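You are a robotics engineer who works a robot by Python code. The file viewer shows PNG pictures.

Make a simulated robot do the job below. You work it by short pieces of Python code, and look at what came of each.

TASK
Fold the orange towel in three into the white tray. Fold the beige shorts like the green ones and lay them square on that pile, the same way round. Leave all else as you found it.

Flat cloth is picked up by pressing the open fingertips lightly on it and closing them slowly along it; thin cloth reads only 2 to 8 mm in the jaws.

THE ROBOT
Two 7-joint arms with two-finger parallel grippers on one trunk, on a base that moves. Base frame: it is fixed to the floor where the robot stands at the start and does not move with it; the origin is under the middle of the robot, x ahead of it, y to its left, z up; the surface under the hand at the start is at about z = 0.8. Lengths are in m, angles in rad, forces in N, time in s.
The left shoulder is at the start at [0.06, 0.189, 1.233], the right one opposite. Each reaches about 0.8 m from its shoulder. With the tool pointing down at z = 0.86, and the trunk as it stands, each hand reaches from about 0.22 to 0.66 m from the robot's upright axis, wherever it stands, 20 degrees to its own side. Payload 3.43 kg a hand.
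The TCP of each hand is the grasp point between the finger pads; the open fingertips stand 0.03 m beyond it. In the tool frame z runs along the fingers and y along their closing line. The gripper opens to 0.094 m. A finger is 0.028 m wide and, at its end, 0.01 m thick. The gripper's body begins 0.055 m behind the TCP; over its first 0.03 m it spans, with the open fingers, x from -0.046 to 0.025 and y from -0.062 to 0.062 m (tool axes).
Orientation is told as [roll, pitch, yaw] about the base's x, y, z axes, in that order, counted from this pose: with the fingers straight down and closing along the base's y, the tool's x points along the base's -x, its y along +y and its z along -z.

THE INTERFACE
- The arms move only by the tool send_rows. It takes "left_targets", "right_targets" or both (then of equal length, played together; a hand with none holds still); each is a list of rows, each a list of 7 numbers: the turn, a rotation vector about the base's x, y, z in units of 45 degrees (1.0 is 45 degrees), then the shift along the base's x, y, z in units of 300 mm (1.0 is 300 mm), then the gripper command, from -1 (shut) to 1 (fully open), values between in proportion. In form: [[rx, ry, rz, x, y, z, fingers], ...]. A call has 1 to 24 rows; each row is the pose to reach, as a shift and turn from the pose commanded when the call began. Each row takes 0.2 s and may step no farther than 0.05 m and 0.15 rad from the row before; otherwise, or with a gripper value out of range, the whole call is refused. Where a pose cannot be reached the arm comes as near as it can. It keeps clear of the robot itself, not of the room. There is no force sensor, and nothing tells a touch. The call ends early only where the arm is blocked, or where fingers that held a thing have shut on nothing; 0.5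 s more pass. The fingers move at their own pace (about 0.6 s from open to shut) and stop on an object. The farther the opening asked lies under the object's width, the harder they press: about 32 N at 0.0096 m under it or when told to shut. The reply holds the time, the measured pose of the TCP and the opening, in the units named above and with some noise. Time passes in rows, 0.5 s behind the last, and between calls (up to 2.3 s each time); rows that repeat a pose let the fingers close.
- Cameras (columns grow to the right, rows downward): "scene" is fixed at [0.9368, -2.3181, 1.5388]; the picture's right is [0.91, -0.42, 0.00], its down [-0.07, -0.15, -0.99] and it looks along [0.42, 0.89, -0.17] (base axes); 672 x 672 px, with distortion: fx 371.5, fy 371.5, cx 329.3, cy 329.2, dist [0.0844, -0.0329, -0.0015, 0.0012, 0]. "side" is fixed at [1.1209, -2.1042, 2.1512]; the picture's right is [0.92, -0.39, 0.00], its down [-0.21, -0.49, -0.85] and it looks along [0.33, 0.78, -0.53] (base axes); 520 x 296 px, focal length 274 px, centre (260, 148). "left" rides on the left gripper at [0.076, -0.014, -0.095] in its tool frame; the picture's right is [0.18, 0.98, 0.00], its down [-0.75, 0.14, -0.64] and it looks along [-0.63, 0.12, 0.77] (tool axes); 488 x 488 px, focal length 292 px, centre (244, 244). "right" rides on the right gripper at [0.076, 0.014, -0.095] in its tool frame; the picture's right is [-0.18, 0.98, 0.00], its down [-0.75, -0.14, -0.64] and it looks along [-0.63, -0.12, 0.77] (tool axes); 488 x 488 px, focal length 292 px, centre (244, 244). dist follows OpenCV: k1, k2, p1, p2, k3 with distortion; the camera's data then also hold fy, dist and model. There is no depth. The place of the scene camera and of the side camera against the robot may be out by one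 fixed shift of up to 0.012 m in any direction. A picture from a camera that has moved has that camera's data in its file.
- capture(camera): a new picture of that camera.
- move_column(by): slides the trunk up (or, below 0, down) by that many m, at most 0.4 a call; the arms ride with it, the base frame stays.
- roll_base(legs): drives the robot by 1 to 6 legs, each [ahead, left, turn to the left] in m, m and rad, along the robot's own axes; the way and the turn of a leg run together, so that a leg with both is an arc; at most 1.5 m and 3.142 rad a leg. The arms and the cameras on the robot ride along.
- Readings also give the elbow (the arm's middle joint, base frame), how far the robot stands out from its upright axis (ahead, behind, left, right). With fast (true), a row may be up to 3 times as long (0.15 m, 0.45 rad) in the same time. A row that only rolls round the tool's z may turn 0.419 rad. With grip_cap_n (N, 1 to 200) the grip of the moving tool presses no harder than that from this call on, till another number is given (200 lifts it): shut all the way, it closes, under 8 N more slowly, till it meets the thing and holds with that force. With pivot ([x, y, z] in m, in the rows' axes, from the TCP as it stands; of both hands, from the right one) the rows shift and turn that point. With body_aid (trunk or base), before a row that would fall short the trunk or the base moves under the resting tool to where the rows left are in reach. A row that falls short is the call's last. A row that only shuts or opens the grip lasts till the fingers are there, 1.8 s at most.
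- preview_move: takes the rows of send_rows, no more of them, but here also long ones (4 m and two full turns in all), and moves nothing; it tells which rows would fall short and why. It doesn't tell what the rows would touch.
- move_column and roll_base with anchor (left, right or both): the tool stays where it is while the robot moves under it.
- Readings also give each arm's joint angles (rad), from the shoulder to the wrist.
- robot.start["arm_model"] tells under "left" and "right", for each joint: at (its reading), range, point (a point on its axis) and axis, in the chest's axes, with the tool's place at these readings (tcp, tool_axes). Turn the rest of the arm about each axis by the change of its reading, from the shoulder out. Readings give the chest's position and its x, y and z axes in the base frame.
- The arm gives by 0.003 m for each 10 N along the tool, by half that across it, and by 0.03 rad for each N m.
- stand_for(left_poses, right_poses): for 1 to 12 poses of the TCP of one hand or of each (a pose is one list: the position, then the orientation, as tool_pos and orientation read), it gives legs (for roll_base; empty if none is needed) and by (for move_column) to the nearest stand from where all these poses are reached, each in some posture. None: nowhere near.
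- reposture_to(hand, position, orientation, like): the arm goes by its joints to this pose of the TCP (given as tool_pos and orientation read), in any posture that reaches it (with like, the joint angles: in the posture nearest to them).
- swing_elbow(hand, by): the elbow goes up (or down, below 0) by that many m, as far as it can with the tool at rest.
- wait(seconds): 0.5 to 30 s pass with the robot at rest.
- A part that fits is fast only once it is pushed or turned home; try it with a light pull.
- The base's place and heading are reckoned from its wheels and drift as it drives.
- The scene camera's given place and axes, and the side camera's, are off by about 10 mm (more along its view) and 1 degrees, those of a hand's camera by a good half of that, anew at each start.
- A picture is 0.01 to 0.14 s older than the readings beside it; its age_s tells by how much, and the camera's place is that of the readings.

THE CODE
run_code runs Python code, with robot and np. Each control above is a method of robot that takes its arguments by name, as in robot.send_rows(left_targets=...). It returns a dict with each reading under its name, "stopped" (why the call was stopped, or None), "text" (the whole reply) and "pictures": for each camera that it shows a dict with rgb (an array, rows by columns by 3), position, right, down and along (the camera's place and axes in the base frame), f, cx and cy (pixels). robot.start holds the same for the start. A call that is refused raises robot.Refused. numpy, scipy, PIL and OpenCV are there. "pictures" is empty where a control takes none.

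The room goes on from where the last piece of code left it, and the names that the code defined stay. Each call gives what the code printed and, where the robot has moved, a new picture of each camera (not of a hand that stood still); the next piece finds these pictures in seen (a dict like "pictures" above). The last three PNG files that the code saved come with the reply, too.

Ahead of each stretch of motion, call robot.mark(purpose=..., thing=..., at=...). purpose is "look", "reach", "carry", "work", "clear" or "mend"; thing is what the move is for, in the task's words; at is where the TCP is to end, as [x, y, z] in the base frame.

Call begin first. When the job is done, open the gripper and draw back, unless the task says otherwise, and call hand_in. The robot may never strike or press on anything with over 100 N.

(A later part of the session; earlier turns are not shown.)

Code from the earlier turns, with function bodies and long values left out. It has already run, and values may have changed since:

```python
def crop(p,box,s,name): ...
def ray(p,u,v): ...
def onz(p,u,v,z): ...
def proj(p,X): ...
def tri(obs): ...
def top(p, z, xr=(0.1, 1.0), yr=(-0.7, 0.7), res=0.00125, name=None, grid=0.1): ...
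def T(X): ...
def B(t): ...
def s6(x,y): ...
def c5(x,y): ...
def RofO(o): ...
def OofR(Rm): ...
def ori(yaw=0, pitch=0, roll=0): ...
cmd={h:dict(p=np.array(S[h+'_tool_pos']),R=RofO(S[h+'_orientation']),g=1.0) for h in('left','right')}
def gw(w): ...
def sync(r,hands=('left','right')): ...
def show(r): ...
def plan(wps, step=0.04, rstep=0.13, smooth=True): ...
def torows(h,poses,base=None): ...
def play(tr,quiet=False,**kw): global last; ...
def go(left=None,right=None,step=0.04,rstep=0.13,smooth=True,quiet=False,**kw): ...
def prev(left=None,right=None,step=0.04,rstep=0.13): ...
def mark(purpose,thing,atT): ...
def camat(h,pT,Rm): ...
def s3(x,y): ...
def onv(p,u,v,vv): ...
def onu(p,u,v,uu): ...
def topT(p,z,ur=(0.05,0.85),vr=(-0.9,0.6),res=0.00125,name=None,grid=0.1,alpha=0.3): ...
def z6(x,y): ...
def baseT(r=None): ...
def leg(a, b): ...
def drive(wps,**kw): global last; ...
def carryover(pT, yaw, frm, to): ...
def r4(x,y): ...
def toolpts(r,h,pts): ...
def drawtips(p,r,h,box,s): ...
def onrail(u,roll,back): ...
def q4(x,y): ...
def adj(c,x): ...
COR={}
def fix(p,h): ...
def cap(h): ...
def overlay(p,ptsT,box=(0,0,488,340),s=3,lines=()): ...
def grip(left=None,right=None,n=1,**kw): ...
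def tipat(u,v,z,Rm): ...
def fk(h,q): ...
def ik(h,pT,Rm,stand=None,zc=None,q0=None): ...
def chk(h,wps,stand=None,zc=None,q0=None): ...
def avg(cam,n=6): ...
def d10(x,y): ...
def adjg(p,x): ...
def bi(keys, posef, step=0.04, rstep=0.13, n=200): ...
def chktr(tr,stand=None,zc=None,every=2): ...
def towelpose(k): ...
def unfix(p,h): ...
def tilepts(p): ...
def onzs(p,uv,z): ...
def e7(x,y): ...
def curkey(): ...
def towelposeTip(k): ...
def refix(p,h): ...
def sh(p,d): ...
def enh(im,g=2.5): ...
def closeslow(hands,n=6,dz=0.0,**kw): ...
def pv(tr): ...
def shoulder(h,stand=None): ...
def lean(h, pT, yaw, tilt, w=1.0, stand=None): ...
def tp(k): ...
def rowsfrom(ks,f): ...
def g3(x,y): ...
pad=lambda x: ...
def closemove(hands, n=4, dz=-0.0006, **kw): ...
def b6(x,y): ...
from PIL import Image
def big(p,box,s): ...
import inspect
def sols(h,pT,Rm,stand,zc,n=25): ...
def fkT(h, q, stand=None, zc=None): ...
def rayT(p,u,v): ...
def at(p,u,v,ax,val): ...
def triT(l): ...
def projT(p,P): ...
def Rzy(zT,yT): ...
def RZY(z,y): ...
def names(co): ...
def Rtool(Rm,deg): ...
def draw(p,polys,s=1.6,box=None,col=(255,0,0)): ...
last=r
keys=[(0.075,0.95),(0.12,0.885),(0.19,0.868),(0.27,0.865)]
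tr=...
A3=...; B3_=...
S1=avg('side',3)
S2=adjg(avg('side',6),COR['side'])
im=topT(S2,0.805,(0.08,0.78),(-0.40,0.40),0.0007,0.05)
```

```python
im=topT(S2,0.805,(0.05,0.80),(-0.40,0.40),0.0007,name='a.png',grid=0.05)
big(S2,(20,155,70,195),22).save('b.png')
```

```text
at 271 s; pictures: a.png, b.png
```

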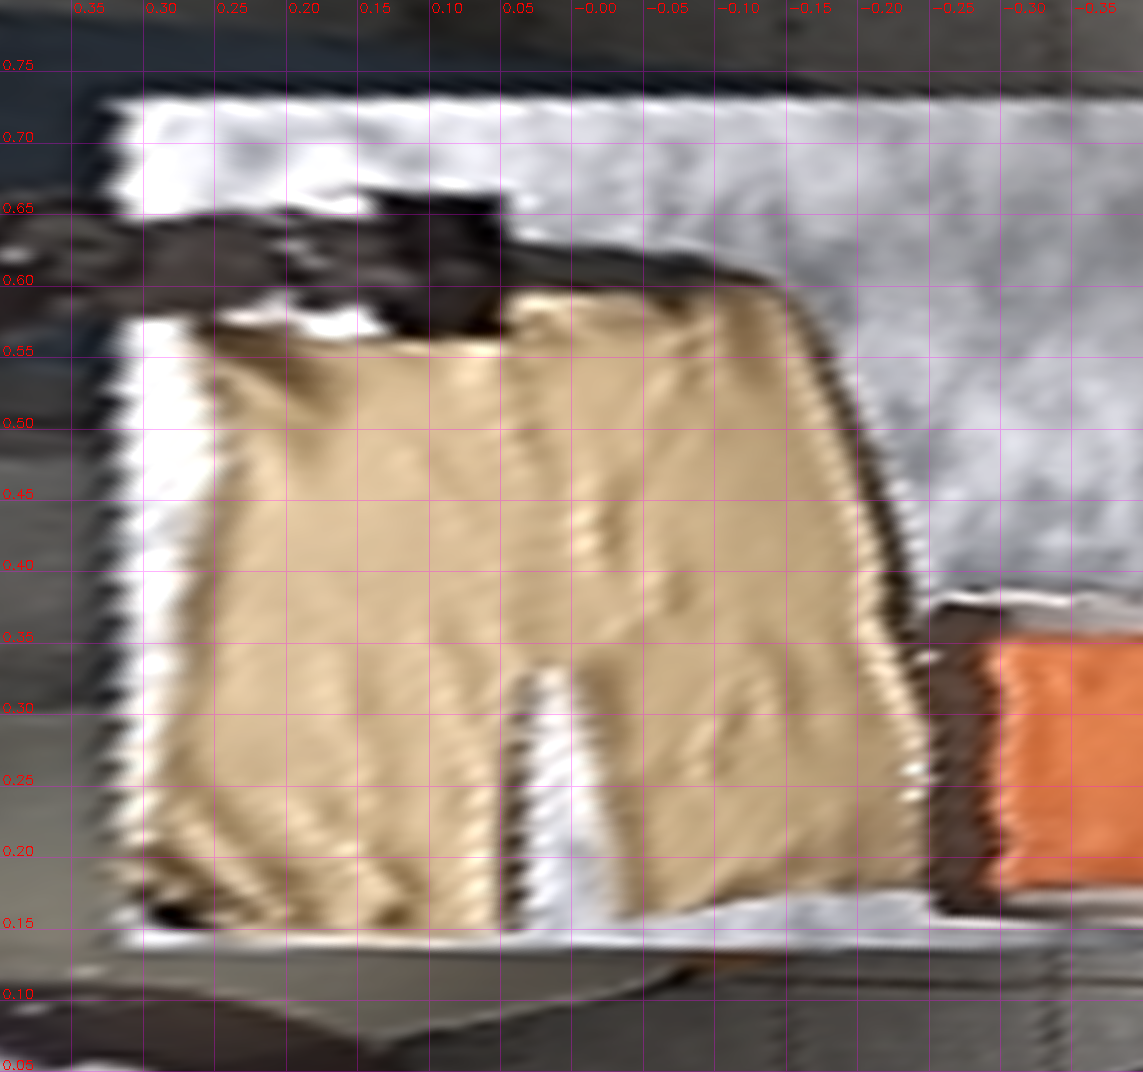

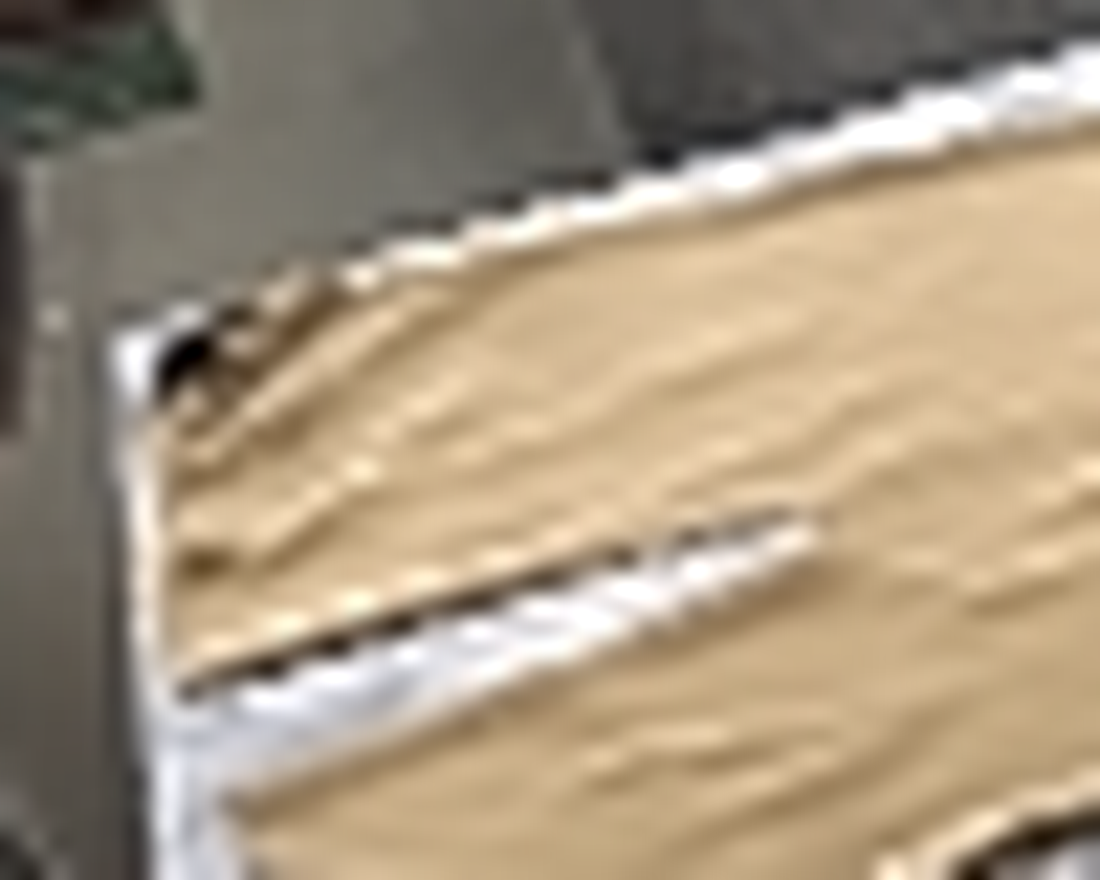

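```python
mark('clear','beige shorts, let go of the waist',[0.60,-0.12,0.97])
go(left=[([0.622,0.181,0.843],ori(0,0),-1)],right=[([0.626,-0.152,0.842],ori(90,0),-1)],step=0.012,quiet=True)
grip(left=gw(0.03),right=gw(0.034))
b=baseT(); nb=(0.03,-0.07,35)
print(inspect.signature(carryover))
def back(P,yaw,frm,to):
    # pose now (stand frm) that becomes P,yaw after the base has gone to stand 'to'
    a=np.radians(frm[2]-to[2]); Rz=np.array([[np.cos(a),-np.sin(a)],[np.sin(a),np.cos(a)]])
    q=np.array(frm[:2])+Rz@(np.array(P[:2])-np.array(to[:2])); return np.array([q[0],q[1],P[2]]),yaw+frm[2]-to[2]
PL,yl=back([0.23,0.265,0.99],-13,b,nb); PR,yr=back([0.585,0.15,0.99],167,b,nb); print(PL,yl,PR,yr)
tr=plan({'left':[([0.622,0.19,0.875],ori(0,0),gw(0.035)),([0.55,0.175,0.96],ori(-12,0),gw(0.04)),(PL,ori(yl,0),gw(0.04))],
         'right':[([0.636,-0.152,0.872],ori(90,0),gw(0.04)),([0.625,-0.18,0.95],ori(108,0),gw(0.04)),(PR,ori(yr,0),gw(0.04))]},0.035,0.12)
chktr(tr); ok=pv(tr)
```

```text
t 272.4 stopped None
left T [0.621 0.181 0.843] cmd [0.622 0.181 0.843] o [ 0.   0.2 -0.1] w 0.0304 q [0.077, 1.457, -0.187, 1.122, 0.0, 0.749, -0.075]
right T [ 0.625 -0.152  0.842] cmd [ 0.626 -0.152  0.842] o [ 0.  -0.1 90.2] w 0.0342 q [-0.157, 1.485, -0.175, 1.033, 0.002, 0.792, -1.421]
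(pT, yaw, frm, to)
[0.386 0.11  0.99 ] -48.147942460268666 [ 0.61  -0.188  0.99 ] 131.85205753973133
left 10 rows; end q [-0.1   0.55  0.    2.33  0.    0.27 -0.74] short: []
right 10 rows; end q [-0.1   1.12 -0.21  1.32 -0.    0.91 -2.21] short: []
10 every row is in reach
at 273 s; pictures: scene, right, left, side
```

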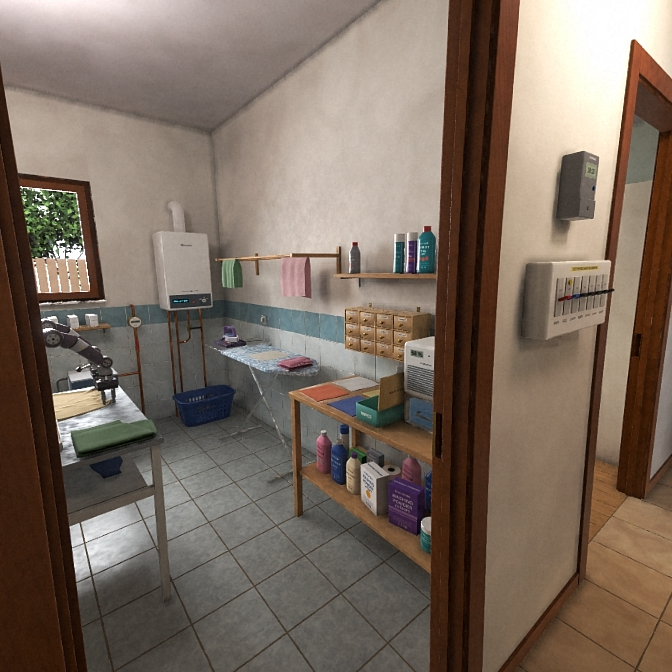

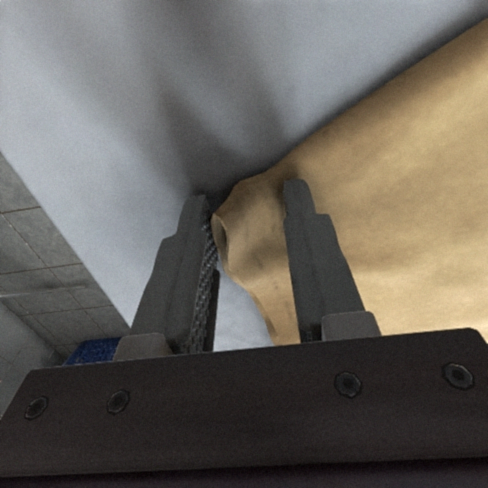

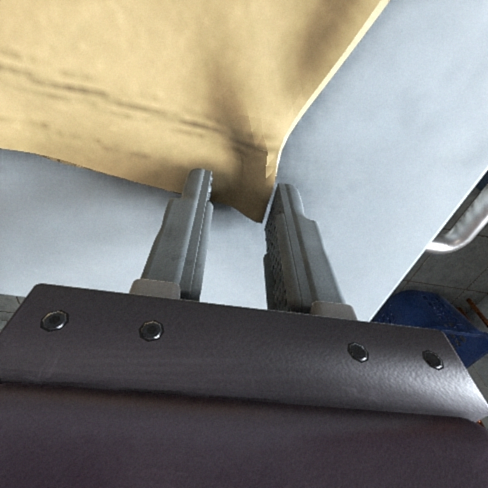

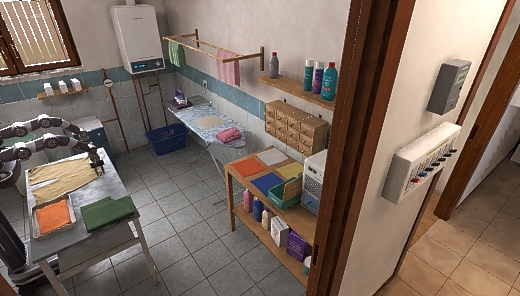

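```python
mark('reach','beige shorts, left side seam',[0.23,0.265,0.99])
play(tr)
A5=cap('left'); B5_=cap('right')
drive([nb])
A6=cap('left'); B6_=cap('right')
Image.fromarray(np.vstack([np.hstack([A5['rgb'][:340][::-1,::-1],B5_['rgb'][:340][::-1,::-1]]),np.hstack([A6['rgb'][:340][::-1,::-1],B6_['rgb'][:340][::-1,::-1]])])).resize((1708,1190),Image.LANCZOS).save('a.png')
```

```text
t 275.2 stopped None
left T [0.385 0.11  0.991] cmd [0.386 0.11  0.99 ] o [  0.   -0.1 -48.3] w 0.0394 q [-0.103, 0.494, 0.066, 2.316, 0.005, 0.26, -0.744]
right T [ 0.61  -0.189  0.99 ] cmd [ 0.61  -0.188  0.99 ] o [ -0.1   0.  131.9] w 0.0403 q [-0.094, 1.077, -0.171, 1.34, 0.0, 0.892, -2.21]
base [ 0.029 -0.071 35.662] None
t 277.5 stopped None
left T [0.229 0.266 0.991] cmd [0.229 0.266 0.991] o [ -0.1  -0.2 -12.8] w 0.0394 q [-0.101, 0.494, 0.066, 2.316, 0.012, 0.264, -0.75]
right T [0.584 0.152 0.991] cmd [0.584 0.152 0.991] o [  -0.1    0.1 -192.8] w 0.0403 q [-0.094, 1.075, -0.171, 1.344, 0.0, 0.888, -2.208]
at 277 s; pictures: scene, right, left, side, a.png
```

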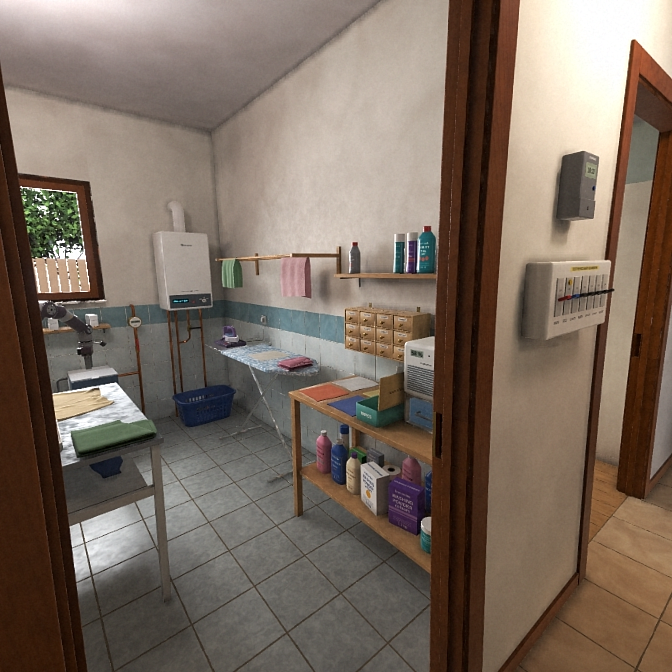

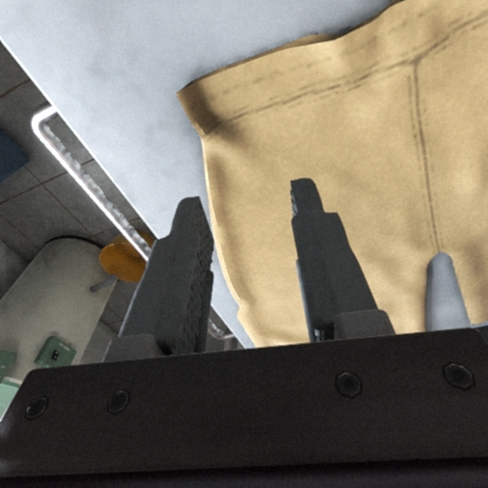

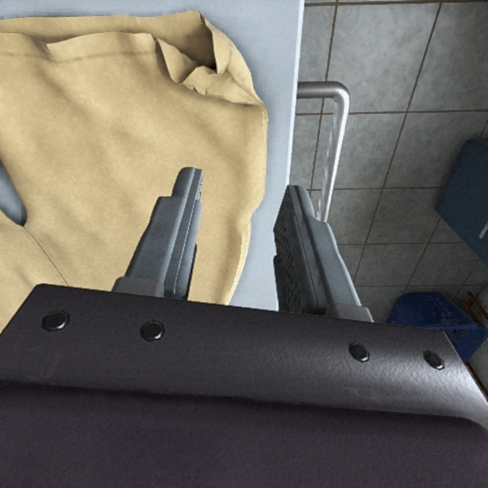

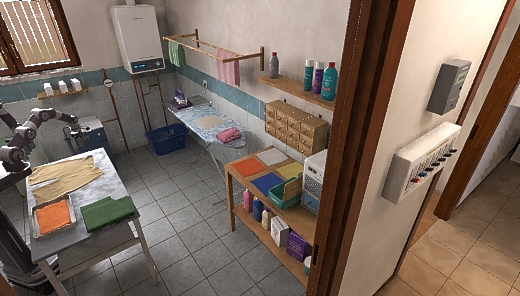

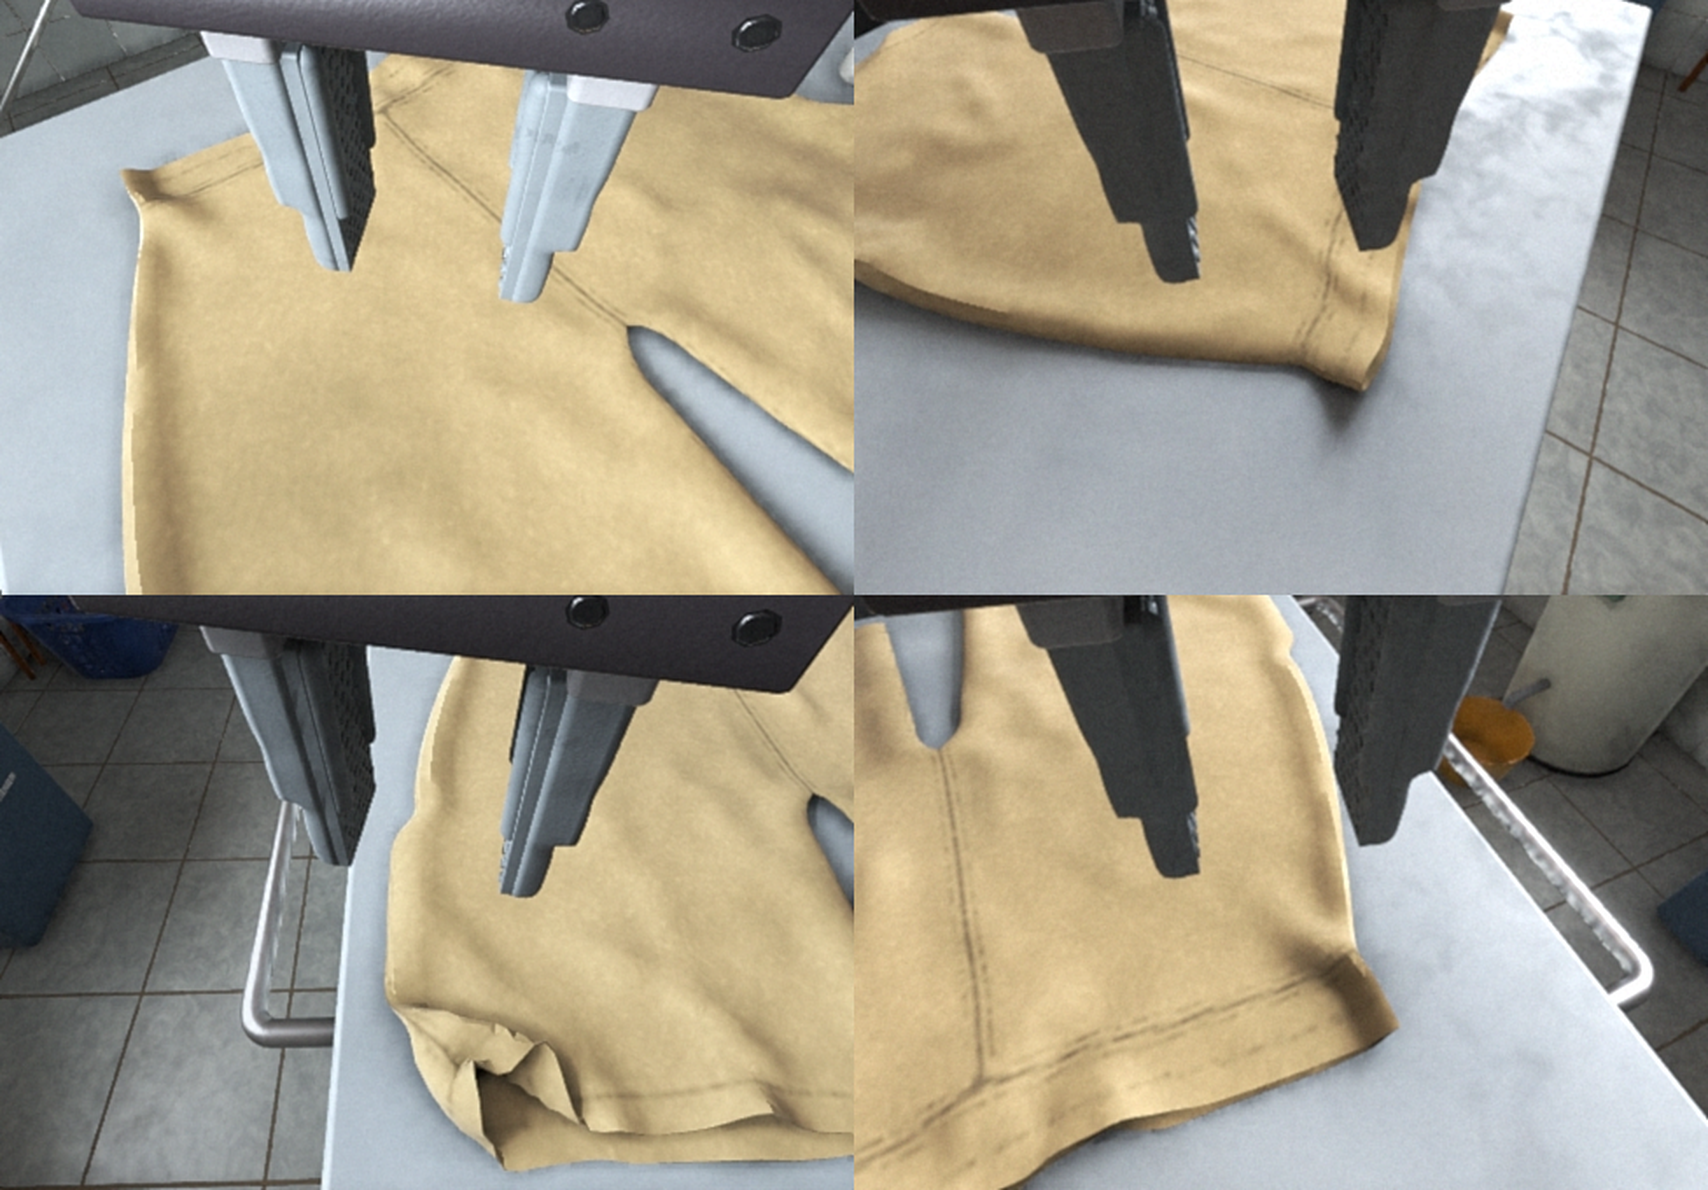

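```python
Image.fromarray(np.array(big(A6,(110,0,300,150),8))[::-1,::-1]).save('a.png')
ims=[topT(p_,0.806,(0.12,0.72),(-0.32,0.34),0.001,grid=0.05) for p_ in (A5,B5_,A6,B6_)]
Image.fromarray(np.vstack([np.hstack(ims[:2]),np.hstack(ims[2:])])).save('b.png')
S2=adjg(avg('side',6),COR['side'])
topT(S2,0.805,(0.05,0.80),(-0.40,0.40),0.0008,name='c.png',grid=0.05);
```

```text
at 277 s; pictures: a.png, b.png, c.png
```

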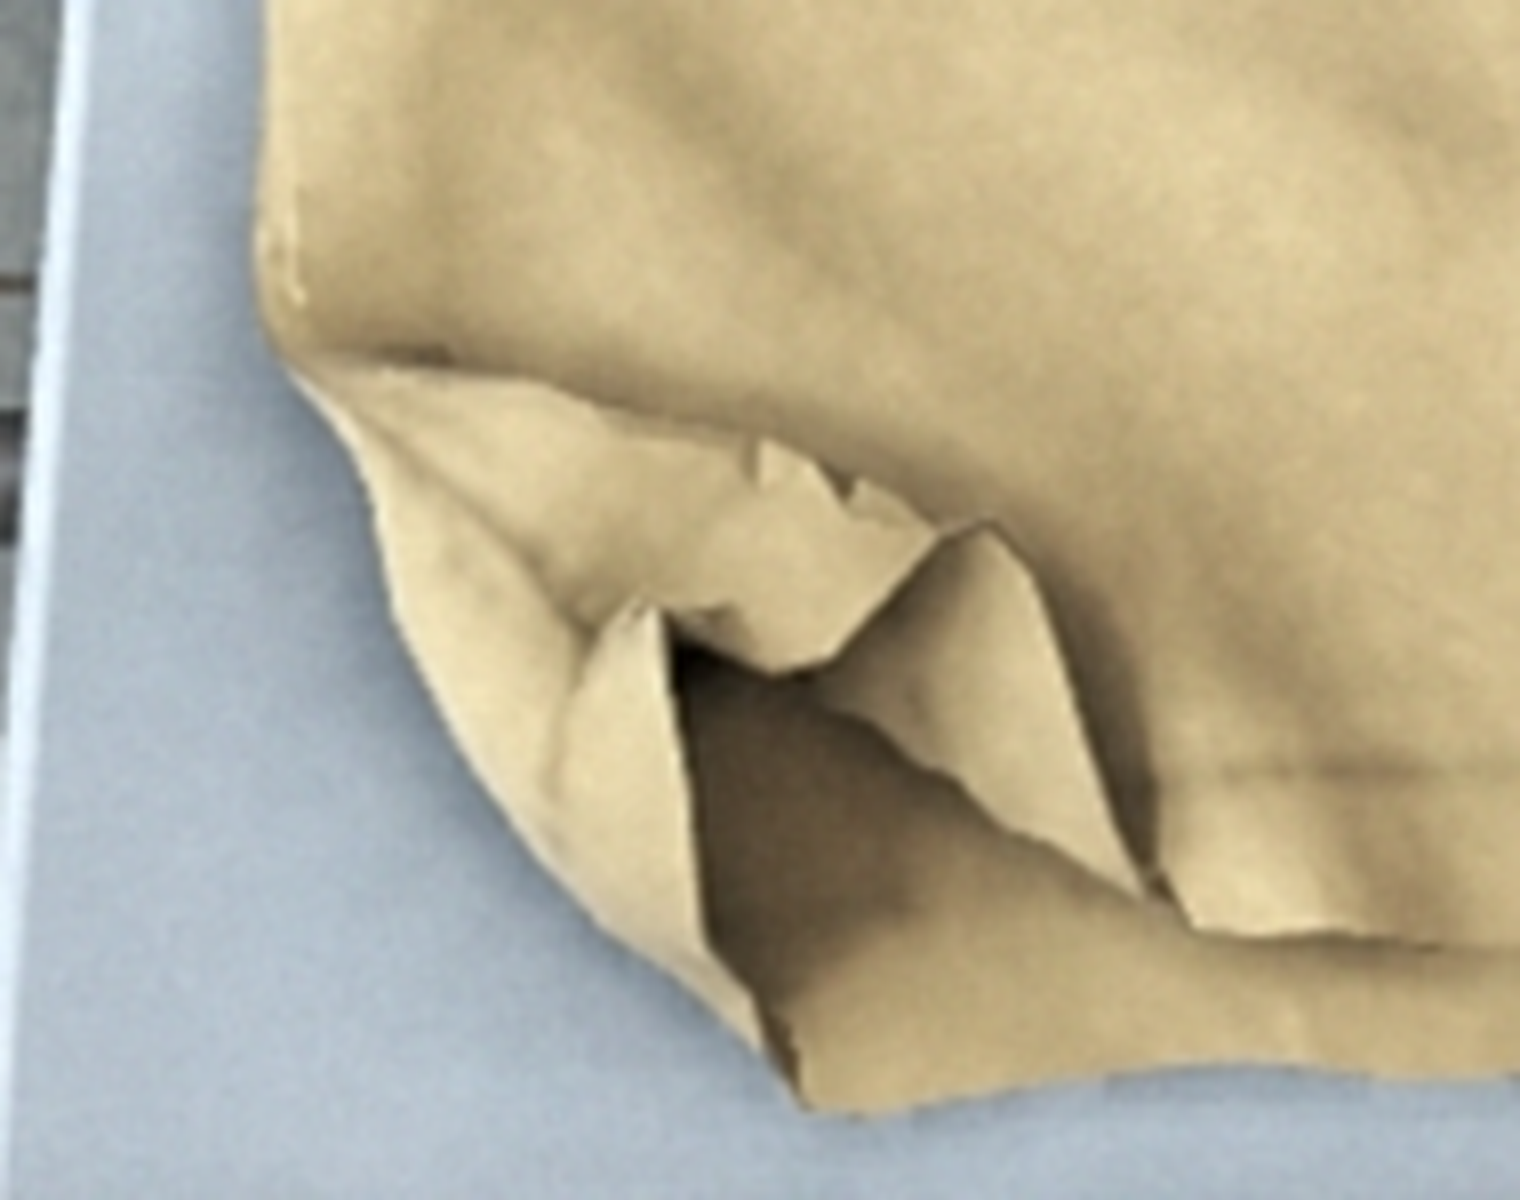

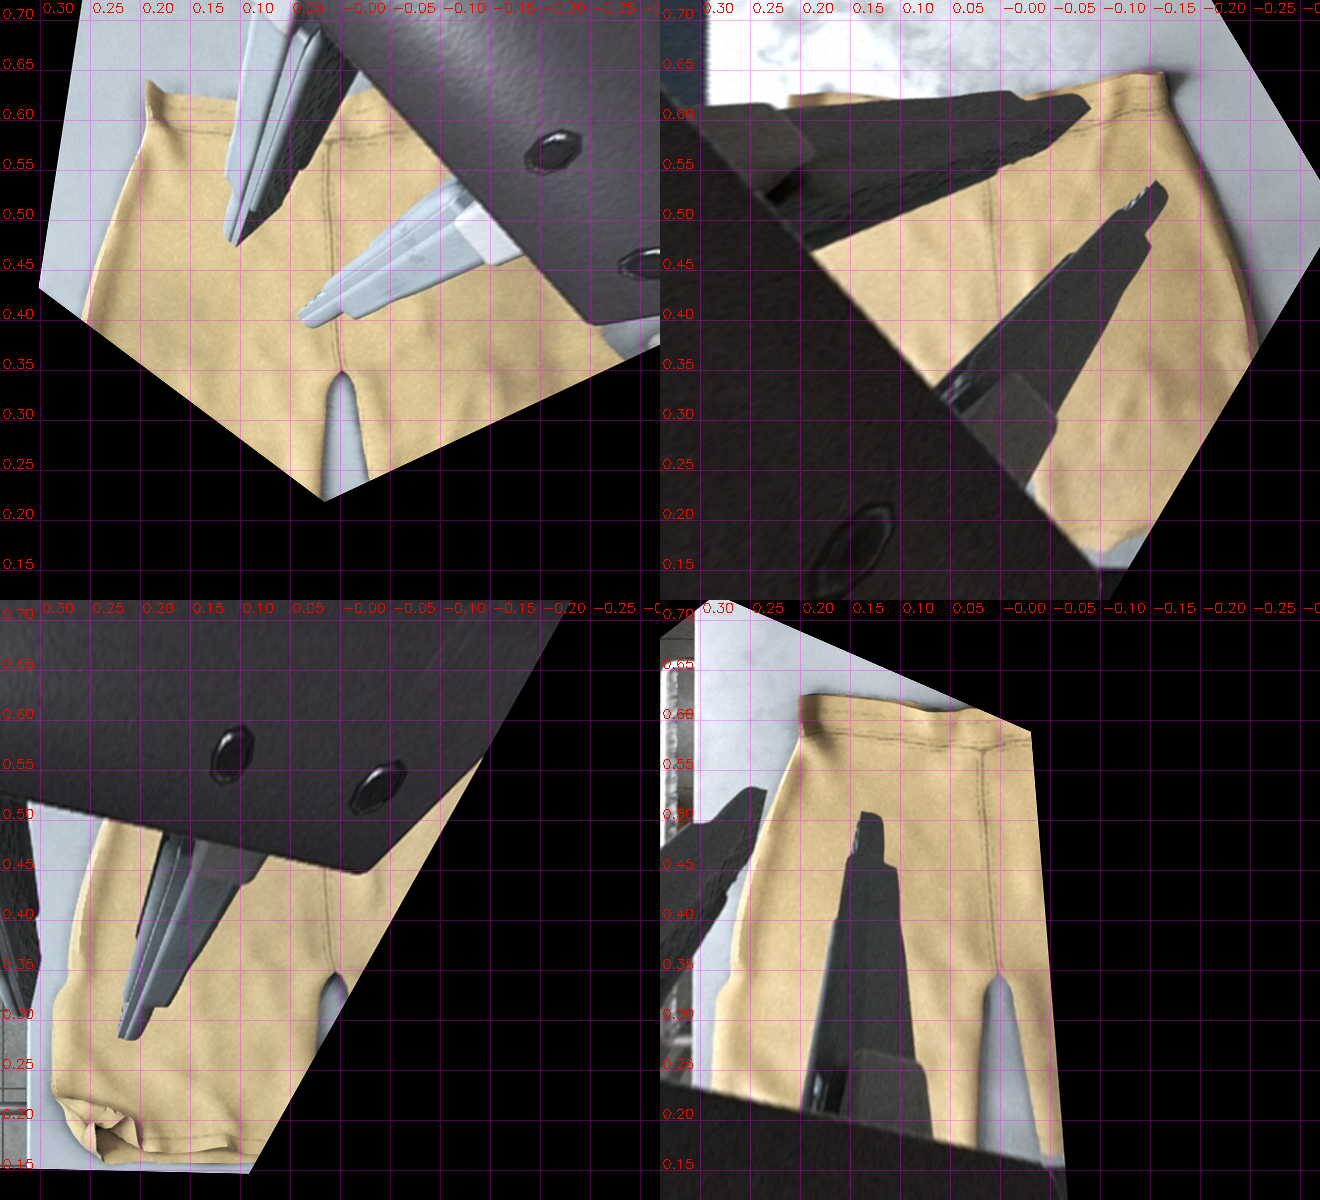

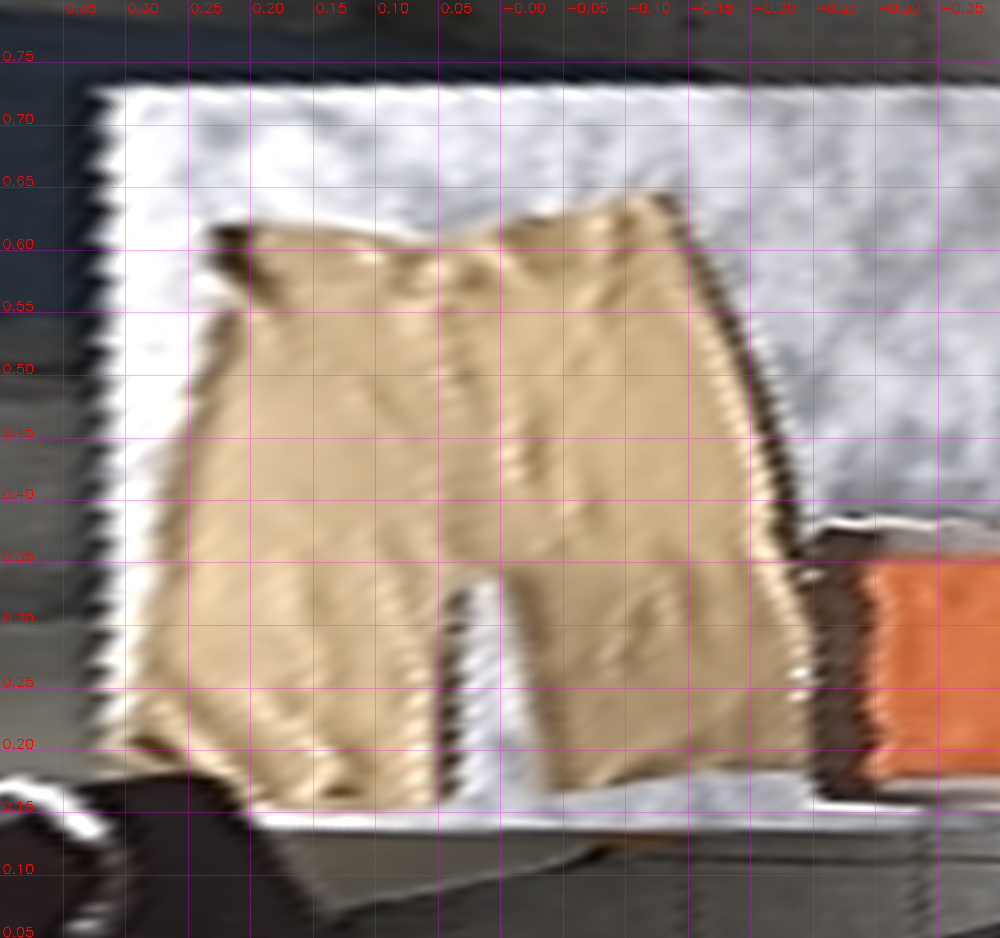

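```python
mark('reach','beige shorts, left hem corner and waist corner',[0.245,0.207,0.885])
tr=plan({'left':[([0.245,0.207,0.885],ori(46,0),gw(0.04))],'right':[([0.603,0.182,0.885],ori(174,0),gw(0.046))]},0.03,0.13)
chktr(tr)
if pv(tr):
    play(tr)
    A7=cap('left'); B7_=cap('right')
    Image.fromarray(np.hstack([A7['rgb'][:340][::-1,::-1],B7_['rgb'][:340][::-1,::-1]])).resize((1708,595),Image.LANCZOS).save('a.png')
```

```text
left 8 rows; end q [-0.31  0.81  0.19  2.18 -0.03 -0.03  0.52] short: []
right 8 rows; end q [-0.11  1.47 -0.21  0.97 -0.    0.91 -2.31] short: [(7, np.float64(0.002), np.float64(0.007))]
8 every row is in reach
t 279.8 stopped None
left T [0.245 0.207 0.885] cmd [0.245 0.207 0.885] o [ 0.2  0.2 46. ] w 0.0394 q [-0.314, 0.677, 0.389, 2.087, 0.25, -0.01, 0.251]
right T [0.603 0.182 0.885] cmd [0.603 0.182 0.885] o [  -0.2   -0.2 -186. ] w 0.0464 q [-0.112, 1.442, -0.206, 1.004, 0.005, 0.899, -2.311]
at 280 s; pictures: scene, right, left, side, a.png
```

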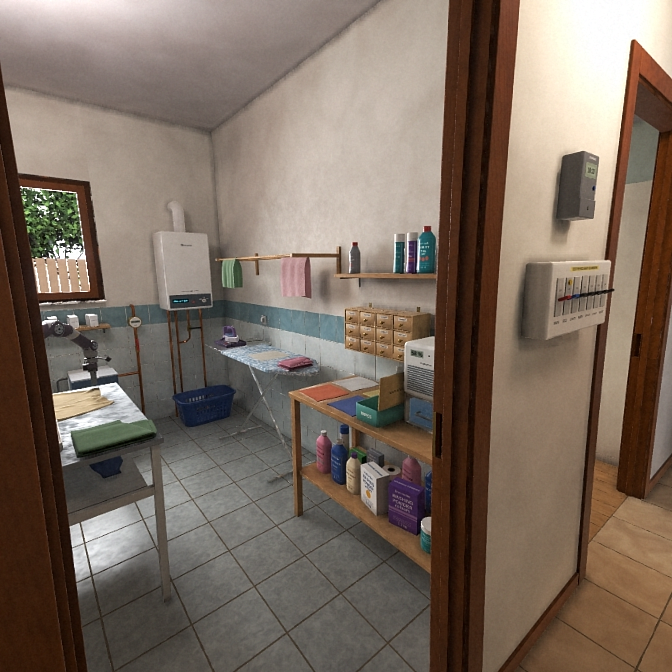

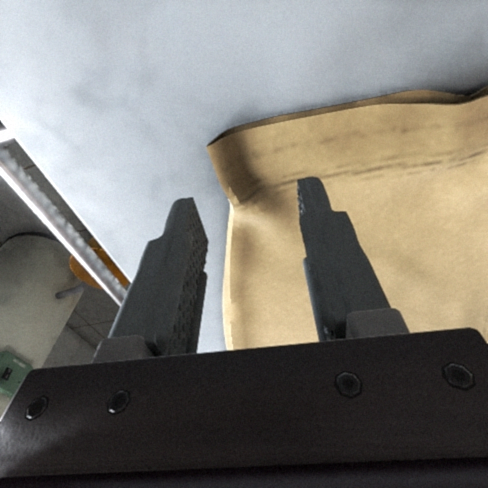

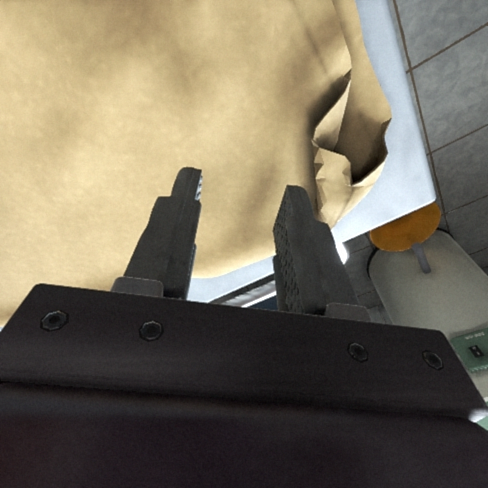

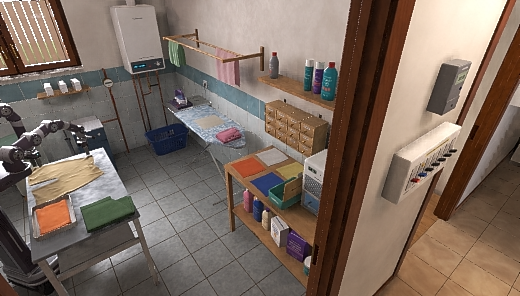

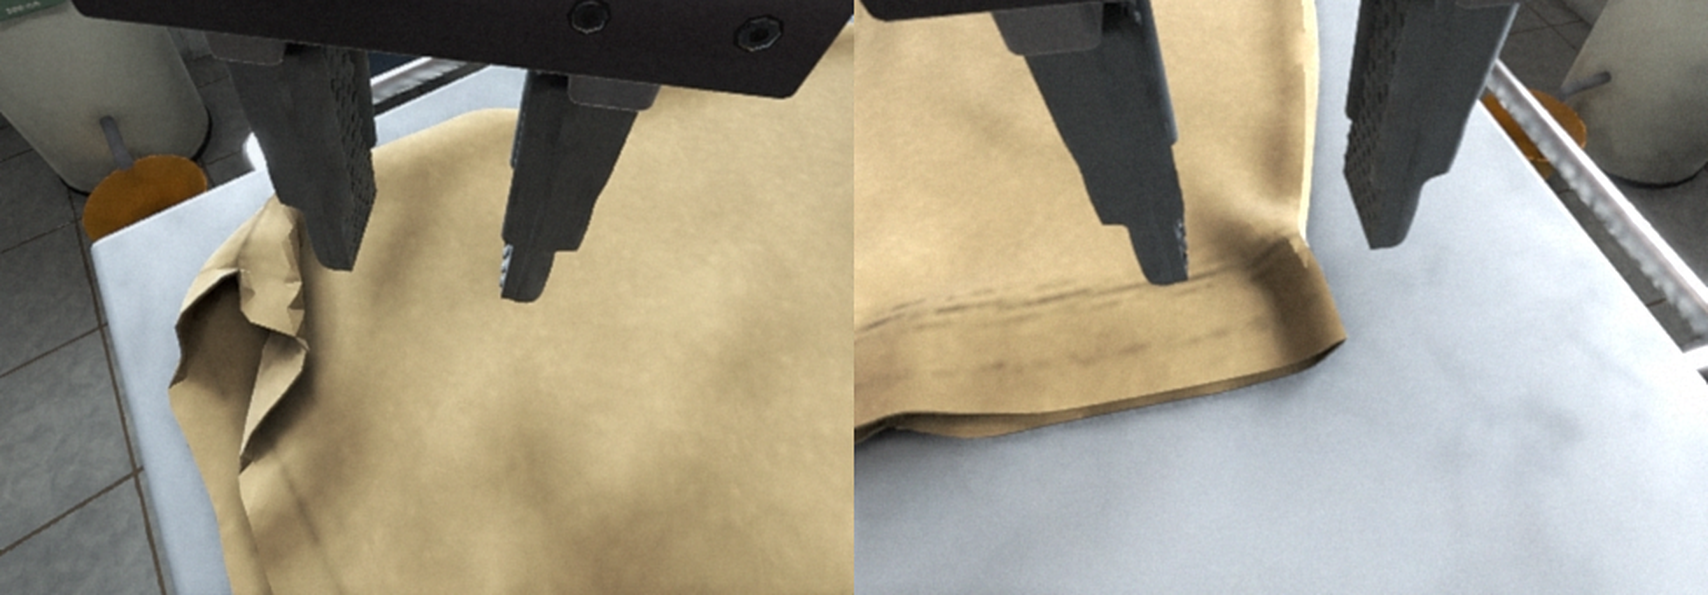

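```python
for a_,b_ in [((176.3,85),(312.6,141.1)),((218.8,75),(350.9,185.7)),((200,11.3),(390.9,118.3)),((202.5,66),(349.1,158.9)),((156.3,37.5),(349.1,71.4))]:
    print(triT([(A6,*a_),(A7,*b_)]))
print('waist corner',triT([(B6_,177.5,93),(B7_,207.5,146)]),triT([(B6_,202,137),(B7_,233,203)]))
print('table corner',at(A7,436,200,2,0.802))
ims=[topT(A7,0.808,(0.12,0.32),(0.12,0.34),0.0003,grid=0.02),topT(B7_,0.808,(0.50,0.70),(0.05,0.27),0.0003,grid=0.02)]
Image.fromarray(np.hstack(ims)).save('a.png')
```

```text
(array([0.202, 0.213, 0.822]), [array([-0.4, -1. ]), array([-1. ,  1.1])])
(array([0.194, 0.248, 0.826]), [array([-0.6, -1.8]), array([-1.7,  1.7])])
(array([0.157, 0.236, 0.8  ]), [array([-0.4, -0.7]), array([-0.7,  0.7])])
(array([0.189, 0.236, 0.819]), [array([-0.8, -1.9]), array([-1.8,  1.9])])
(array([0.171, 0.199, 0.802]), [array([-1.5, -2.4]), array([-2.5,  3.3])])
waist corner (array([0.624, 0.2  , 0.808]), [array([-0.3,  0.2]), array([ 0.4, -0.3])]) (array([0.584, 0.199, 0.807]), [array([ 0.2, -0.2]), array([-0.4,  0.2])])
table corner [0.144 0.308 0.802]
at 280 s; pictures: a.png
```

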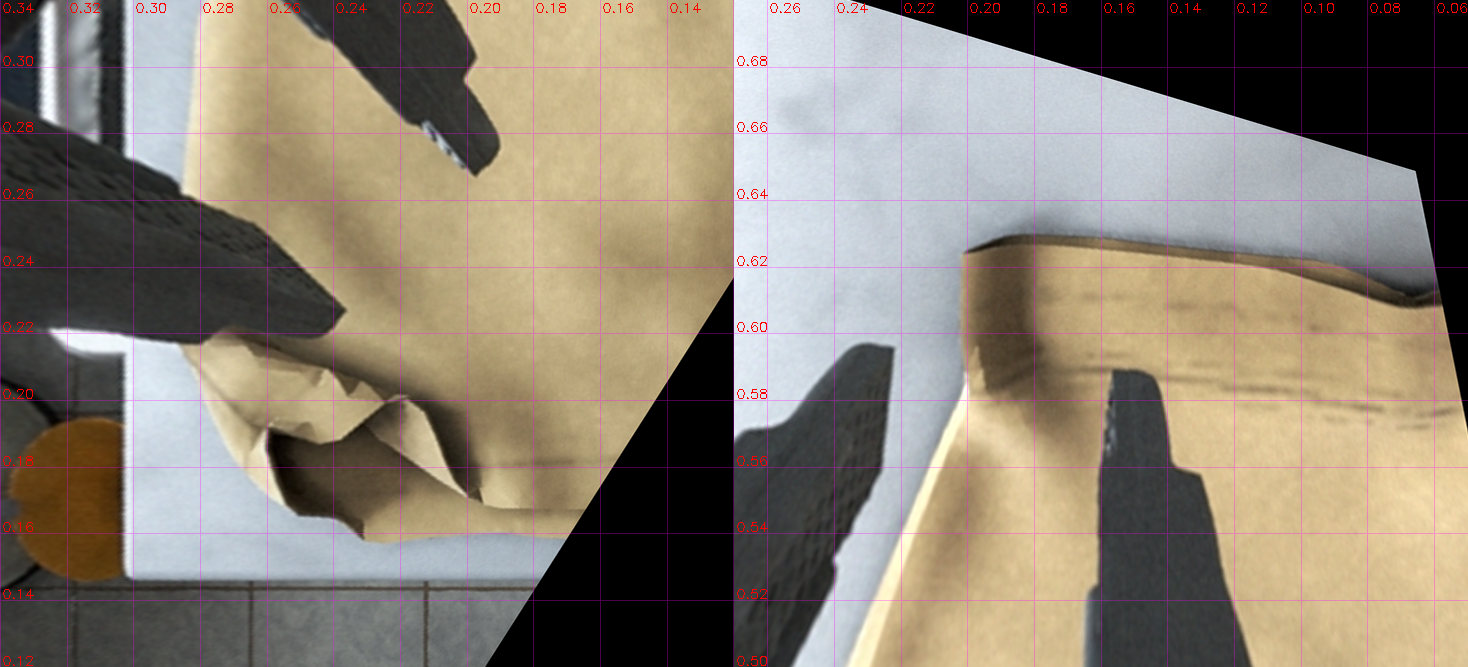

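```python
mark('work','beige shorts, smooth out the hem corner',[0.178,0.268,0.839])
gl=gw(0.04); gr=gw(0.046)
tr=plan({'left':[([0.245,0.203,0.841],ori(46,0),gl),([0.232,0.215,0.838],ori(46,0),gl),([0.205,0.241,0.838],ori(46,0),gl),([0.177,0.268,0.838],ori(46,0),gl)],
         'right':[([0.603,0.186,0.843],ori(176,0),gr),([0.603,0.186,0.835],ori(176,0),gr),([0.603,0.186,0.831],ori(176,0),gr),([0.603,0.186,0.831],ori(176,0),gr)]},0.012,0.13,False)
chktr(tr)
if pv(tr):
    play(tr)
    A8=cap('left'); B8_=cap('right')
    Image.fromarray(np.hstack([A8['rgb'][:340][::-1,::-1],B8_['rgb'][:340][::-1,::-1]])).resize((1708,595),Image.LANCZOS).save('a.png')
    print(T(last['left_tool_pos']).round(4)*1000,T(last['right_tool_pos']).round(4)*1000)
```

```text
left 12 rows; end q [ 0.    0.84  0.42  2.09 -0.   -0.2   0.18] short: []
right 12 rows; end q [-0.11  1.63 -0.21  0.8  -0.    0.91 -2.34] short: [(0, np.float64(0.002), np.float64(0.007)), (2, np.float64(0.002), np.float64(0.008)), (4, np.float64(0.002), np.float64(0.009)), (6, np.float64(0.003), np.float64(0.009)), (8, np.float64(0.003), np.float64(0.01)), (10, np.float64(0.003), np.float64(0.01)), (11, np.float64(0.003), np.float64(0.01))]
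12 every row is in reach
t 283.4 stopped None
left T [0.177 0.269 0.838] cmd [0.177 0.268 0.838] o [ 0.   0.1 45.9] w 0.0394 q [0.007, 0.375, 1.124, 1.642, 0.099, 0.0, 0.079]
right T [0.603 0.186 0.836] cmd [0.603 0.186 0.831] o [   0.4    0.2 -184. ] w 0.0464 q [-0.12, 1.628, -0.251, 0.841, -0.01, 0.925, -2.328]
[176.7 269.2 837.6] [603.2 186.3 835.5]
at 283 s; pictures: scene, right, left, side, a.png
```

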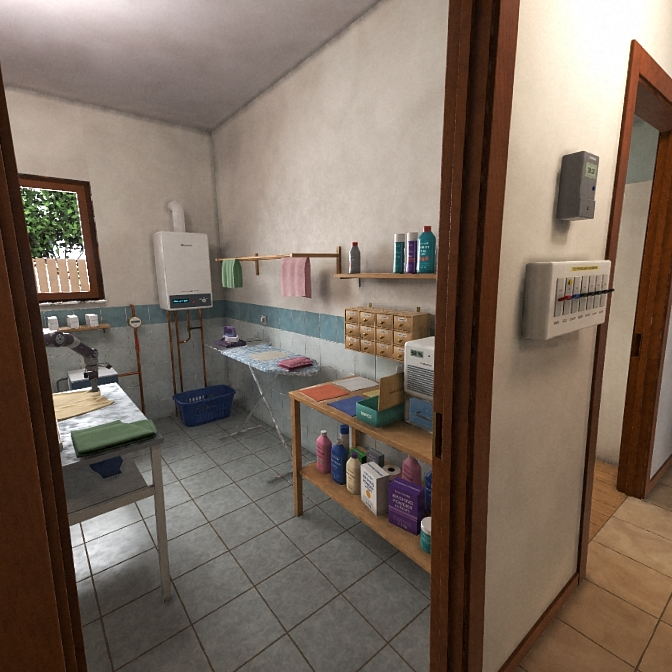

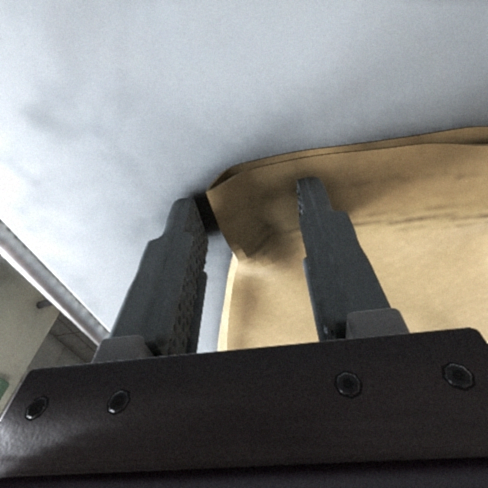

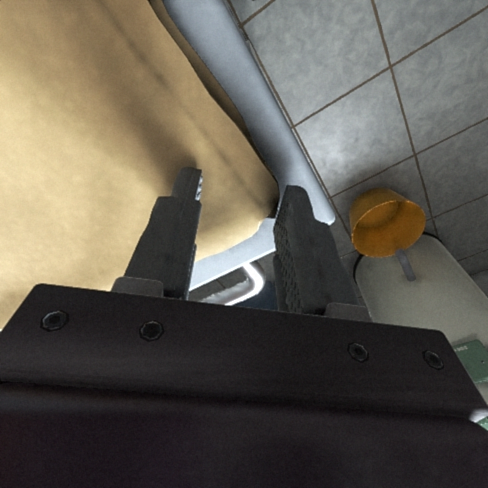

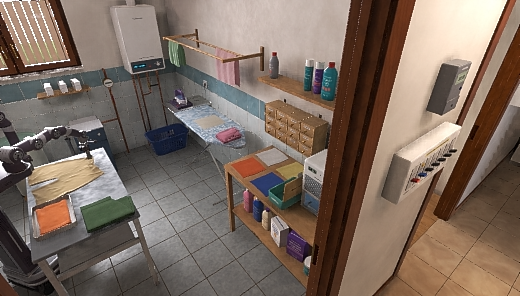

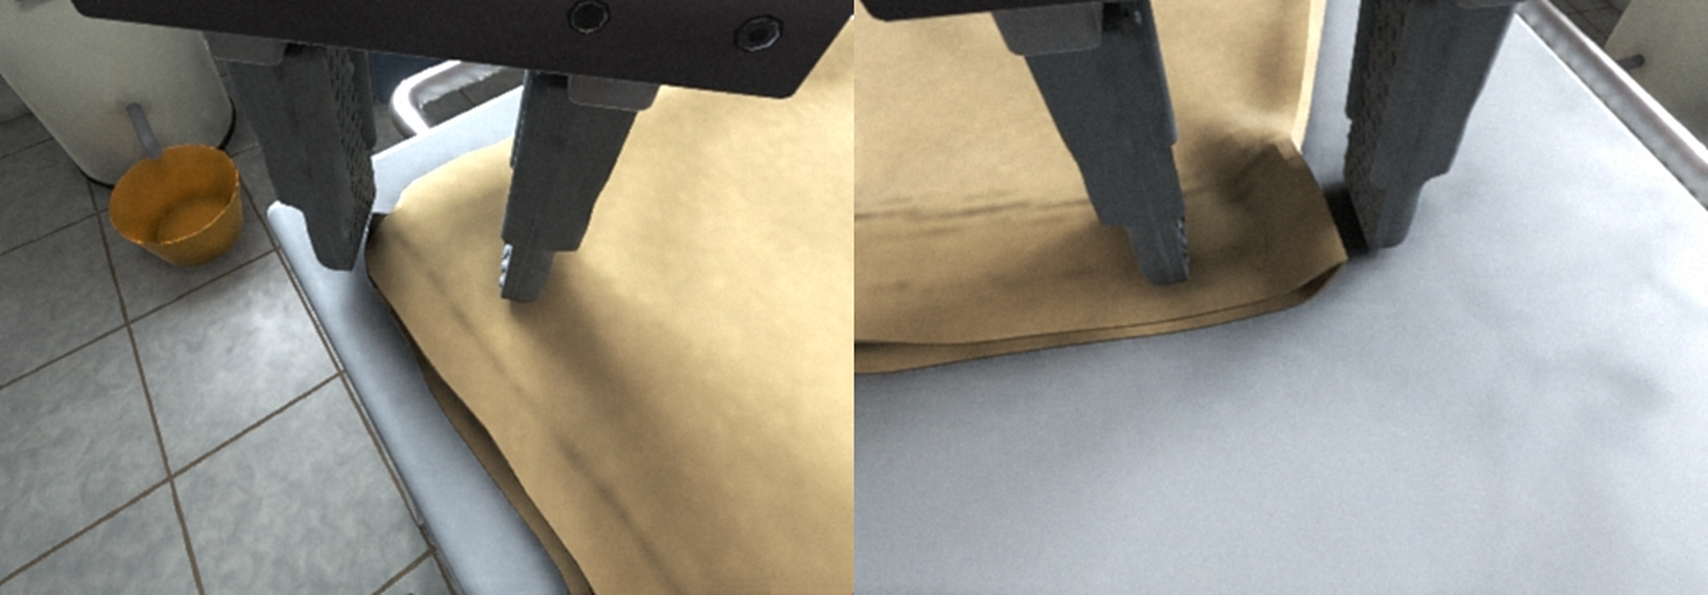

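```python
mark('reach','beige shorts, pinch hem corner and waist corner',[0.18,0.265,0.83])
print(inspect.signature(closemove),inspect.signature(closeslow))
go(left=[([0.1795,0.2655,0.838],ori(46,0),gw(0.05)),([0.1795,0.2655,0.830],ori(46,0),gw(0.05))],step=0.004,smooth=False,quiet=True)
print(T(last['left_tool_pos']).round(4)*1000, last['left_gripper_width'])
A9=cap('left')
def closeto(hands,ws):
    rows=lambda: [[0,0,0,0,0,0,float(gw(w_)) if w_>0 else -1.0] for w_ in ws]
    global last
    r=robot.send_rows(**{h_+'_targets':rows() for h_ in hands}); last=r
    for h_ in hands: cmd[h_]['g']=-1 if ws[-1]<=0 else gw(ws[-1])
    show(r)
closeto(['left','right'],[0.037,0.026,0.015,0])
A10=cap('left'); B10_=cap('right')
Image.fromarray(np.hstack([A9['rgb'][:340][::-1,::-1],A10['rgb'][:340][::-1,::-1],B10_['rgb'][:340][::-1,::-1]])).resize((1952,453),Image.LANCZOS).save('a.png')
```

```text
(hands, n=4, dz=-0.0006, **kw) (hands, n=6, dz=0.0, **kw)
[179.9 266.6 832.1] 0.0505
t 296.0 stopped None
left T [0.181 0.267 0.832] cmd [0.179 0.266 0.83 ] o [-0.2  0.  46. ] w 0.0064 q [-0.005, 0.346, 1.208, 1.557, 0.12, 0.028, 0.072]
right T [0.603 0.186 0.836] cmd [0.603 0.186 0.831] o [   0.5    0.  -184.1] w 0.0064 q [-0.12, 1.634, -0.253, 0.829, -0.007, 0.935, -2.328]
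at 296 s; pictures: scene, right, left, side, a.png
```

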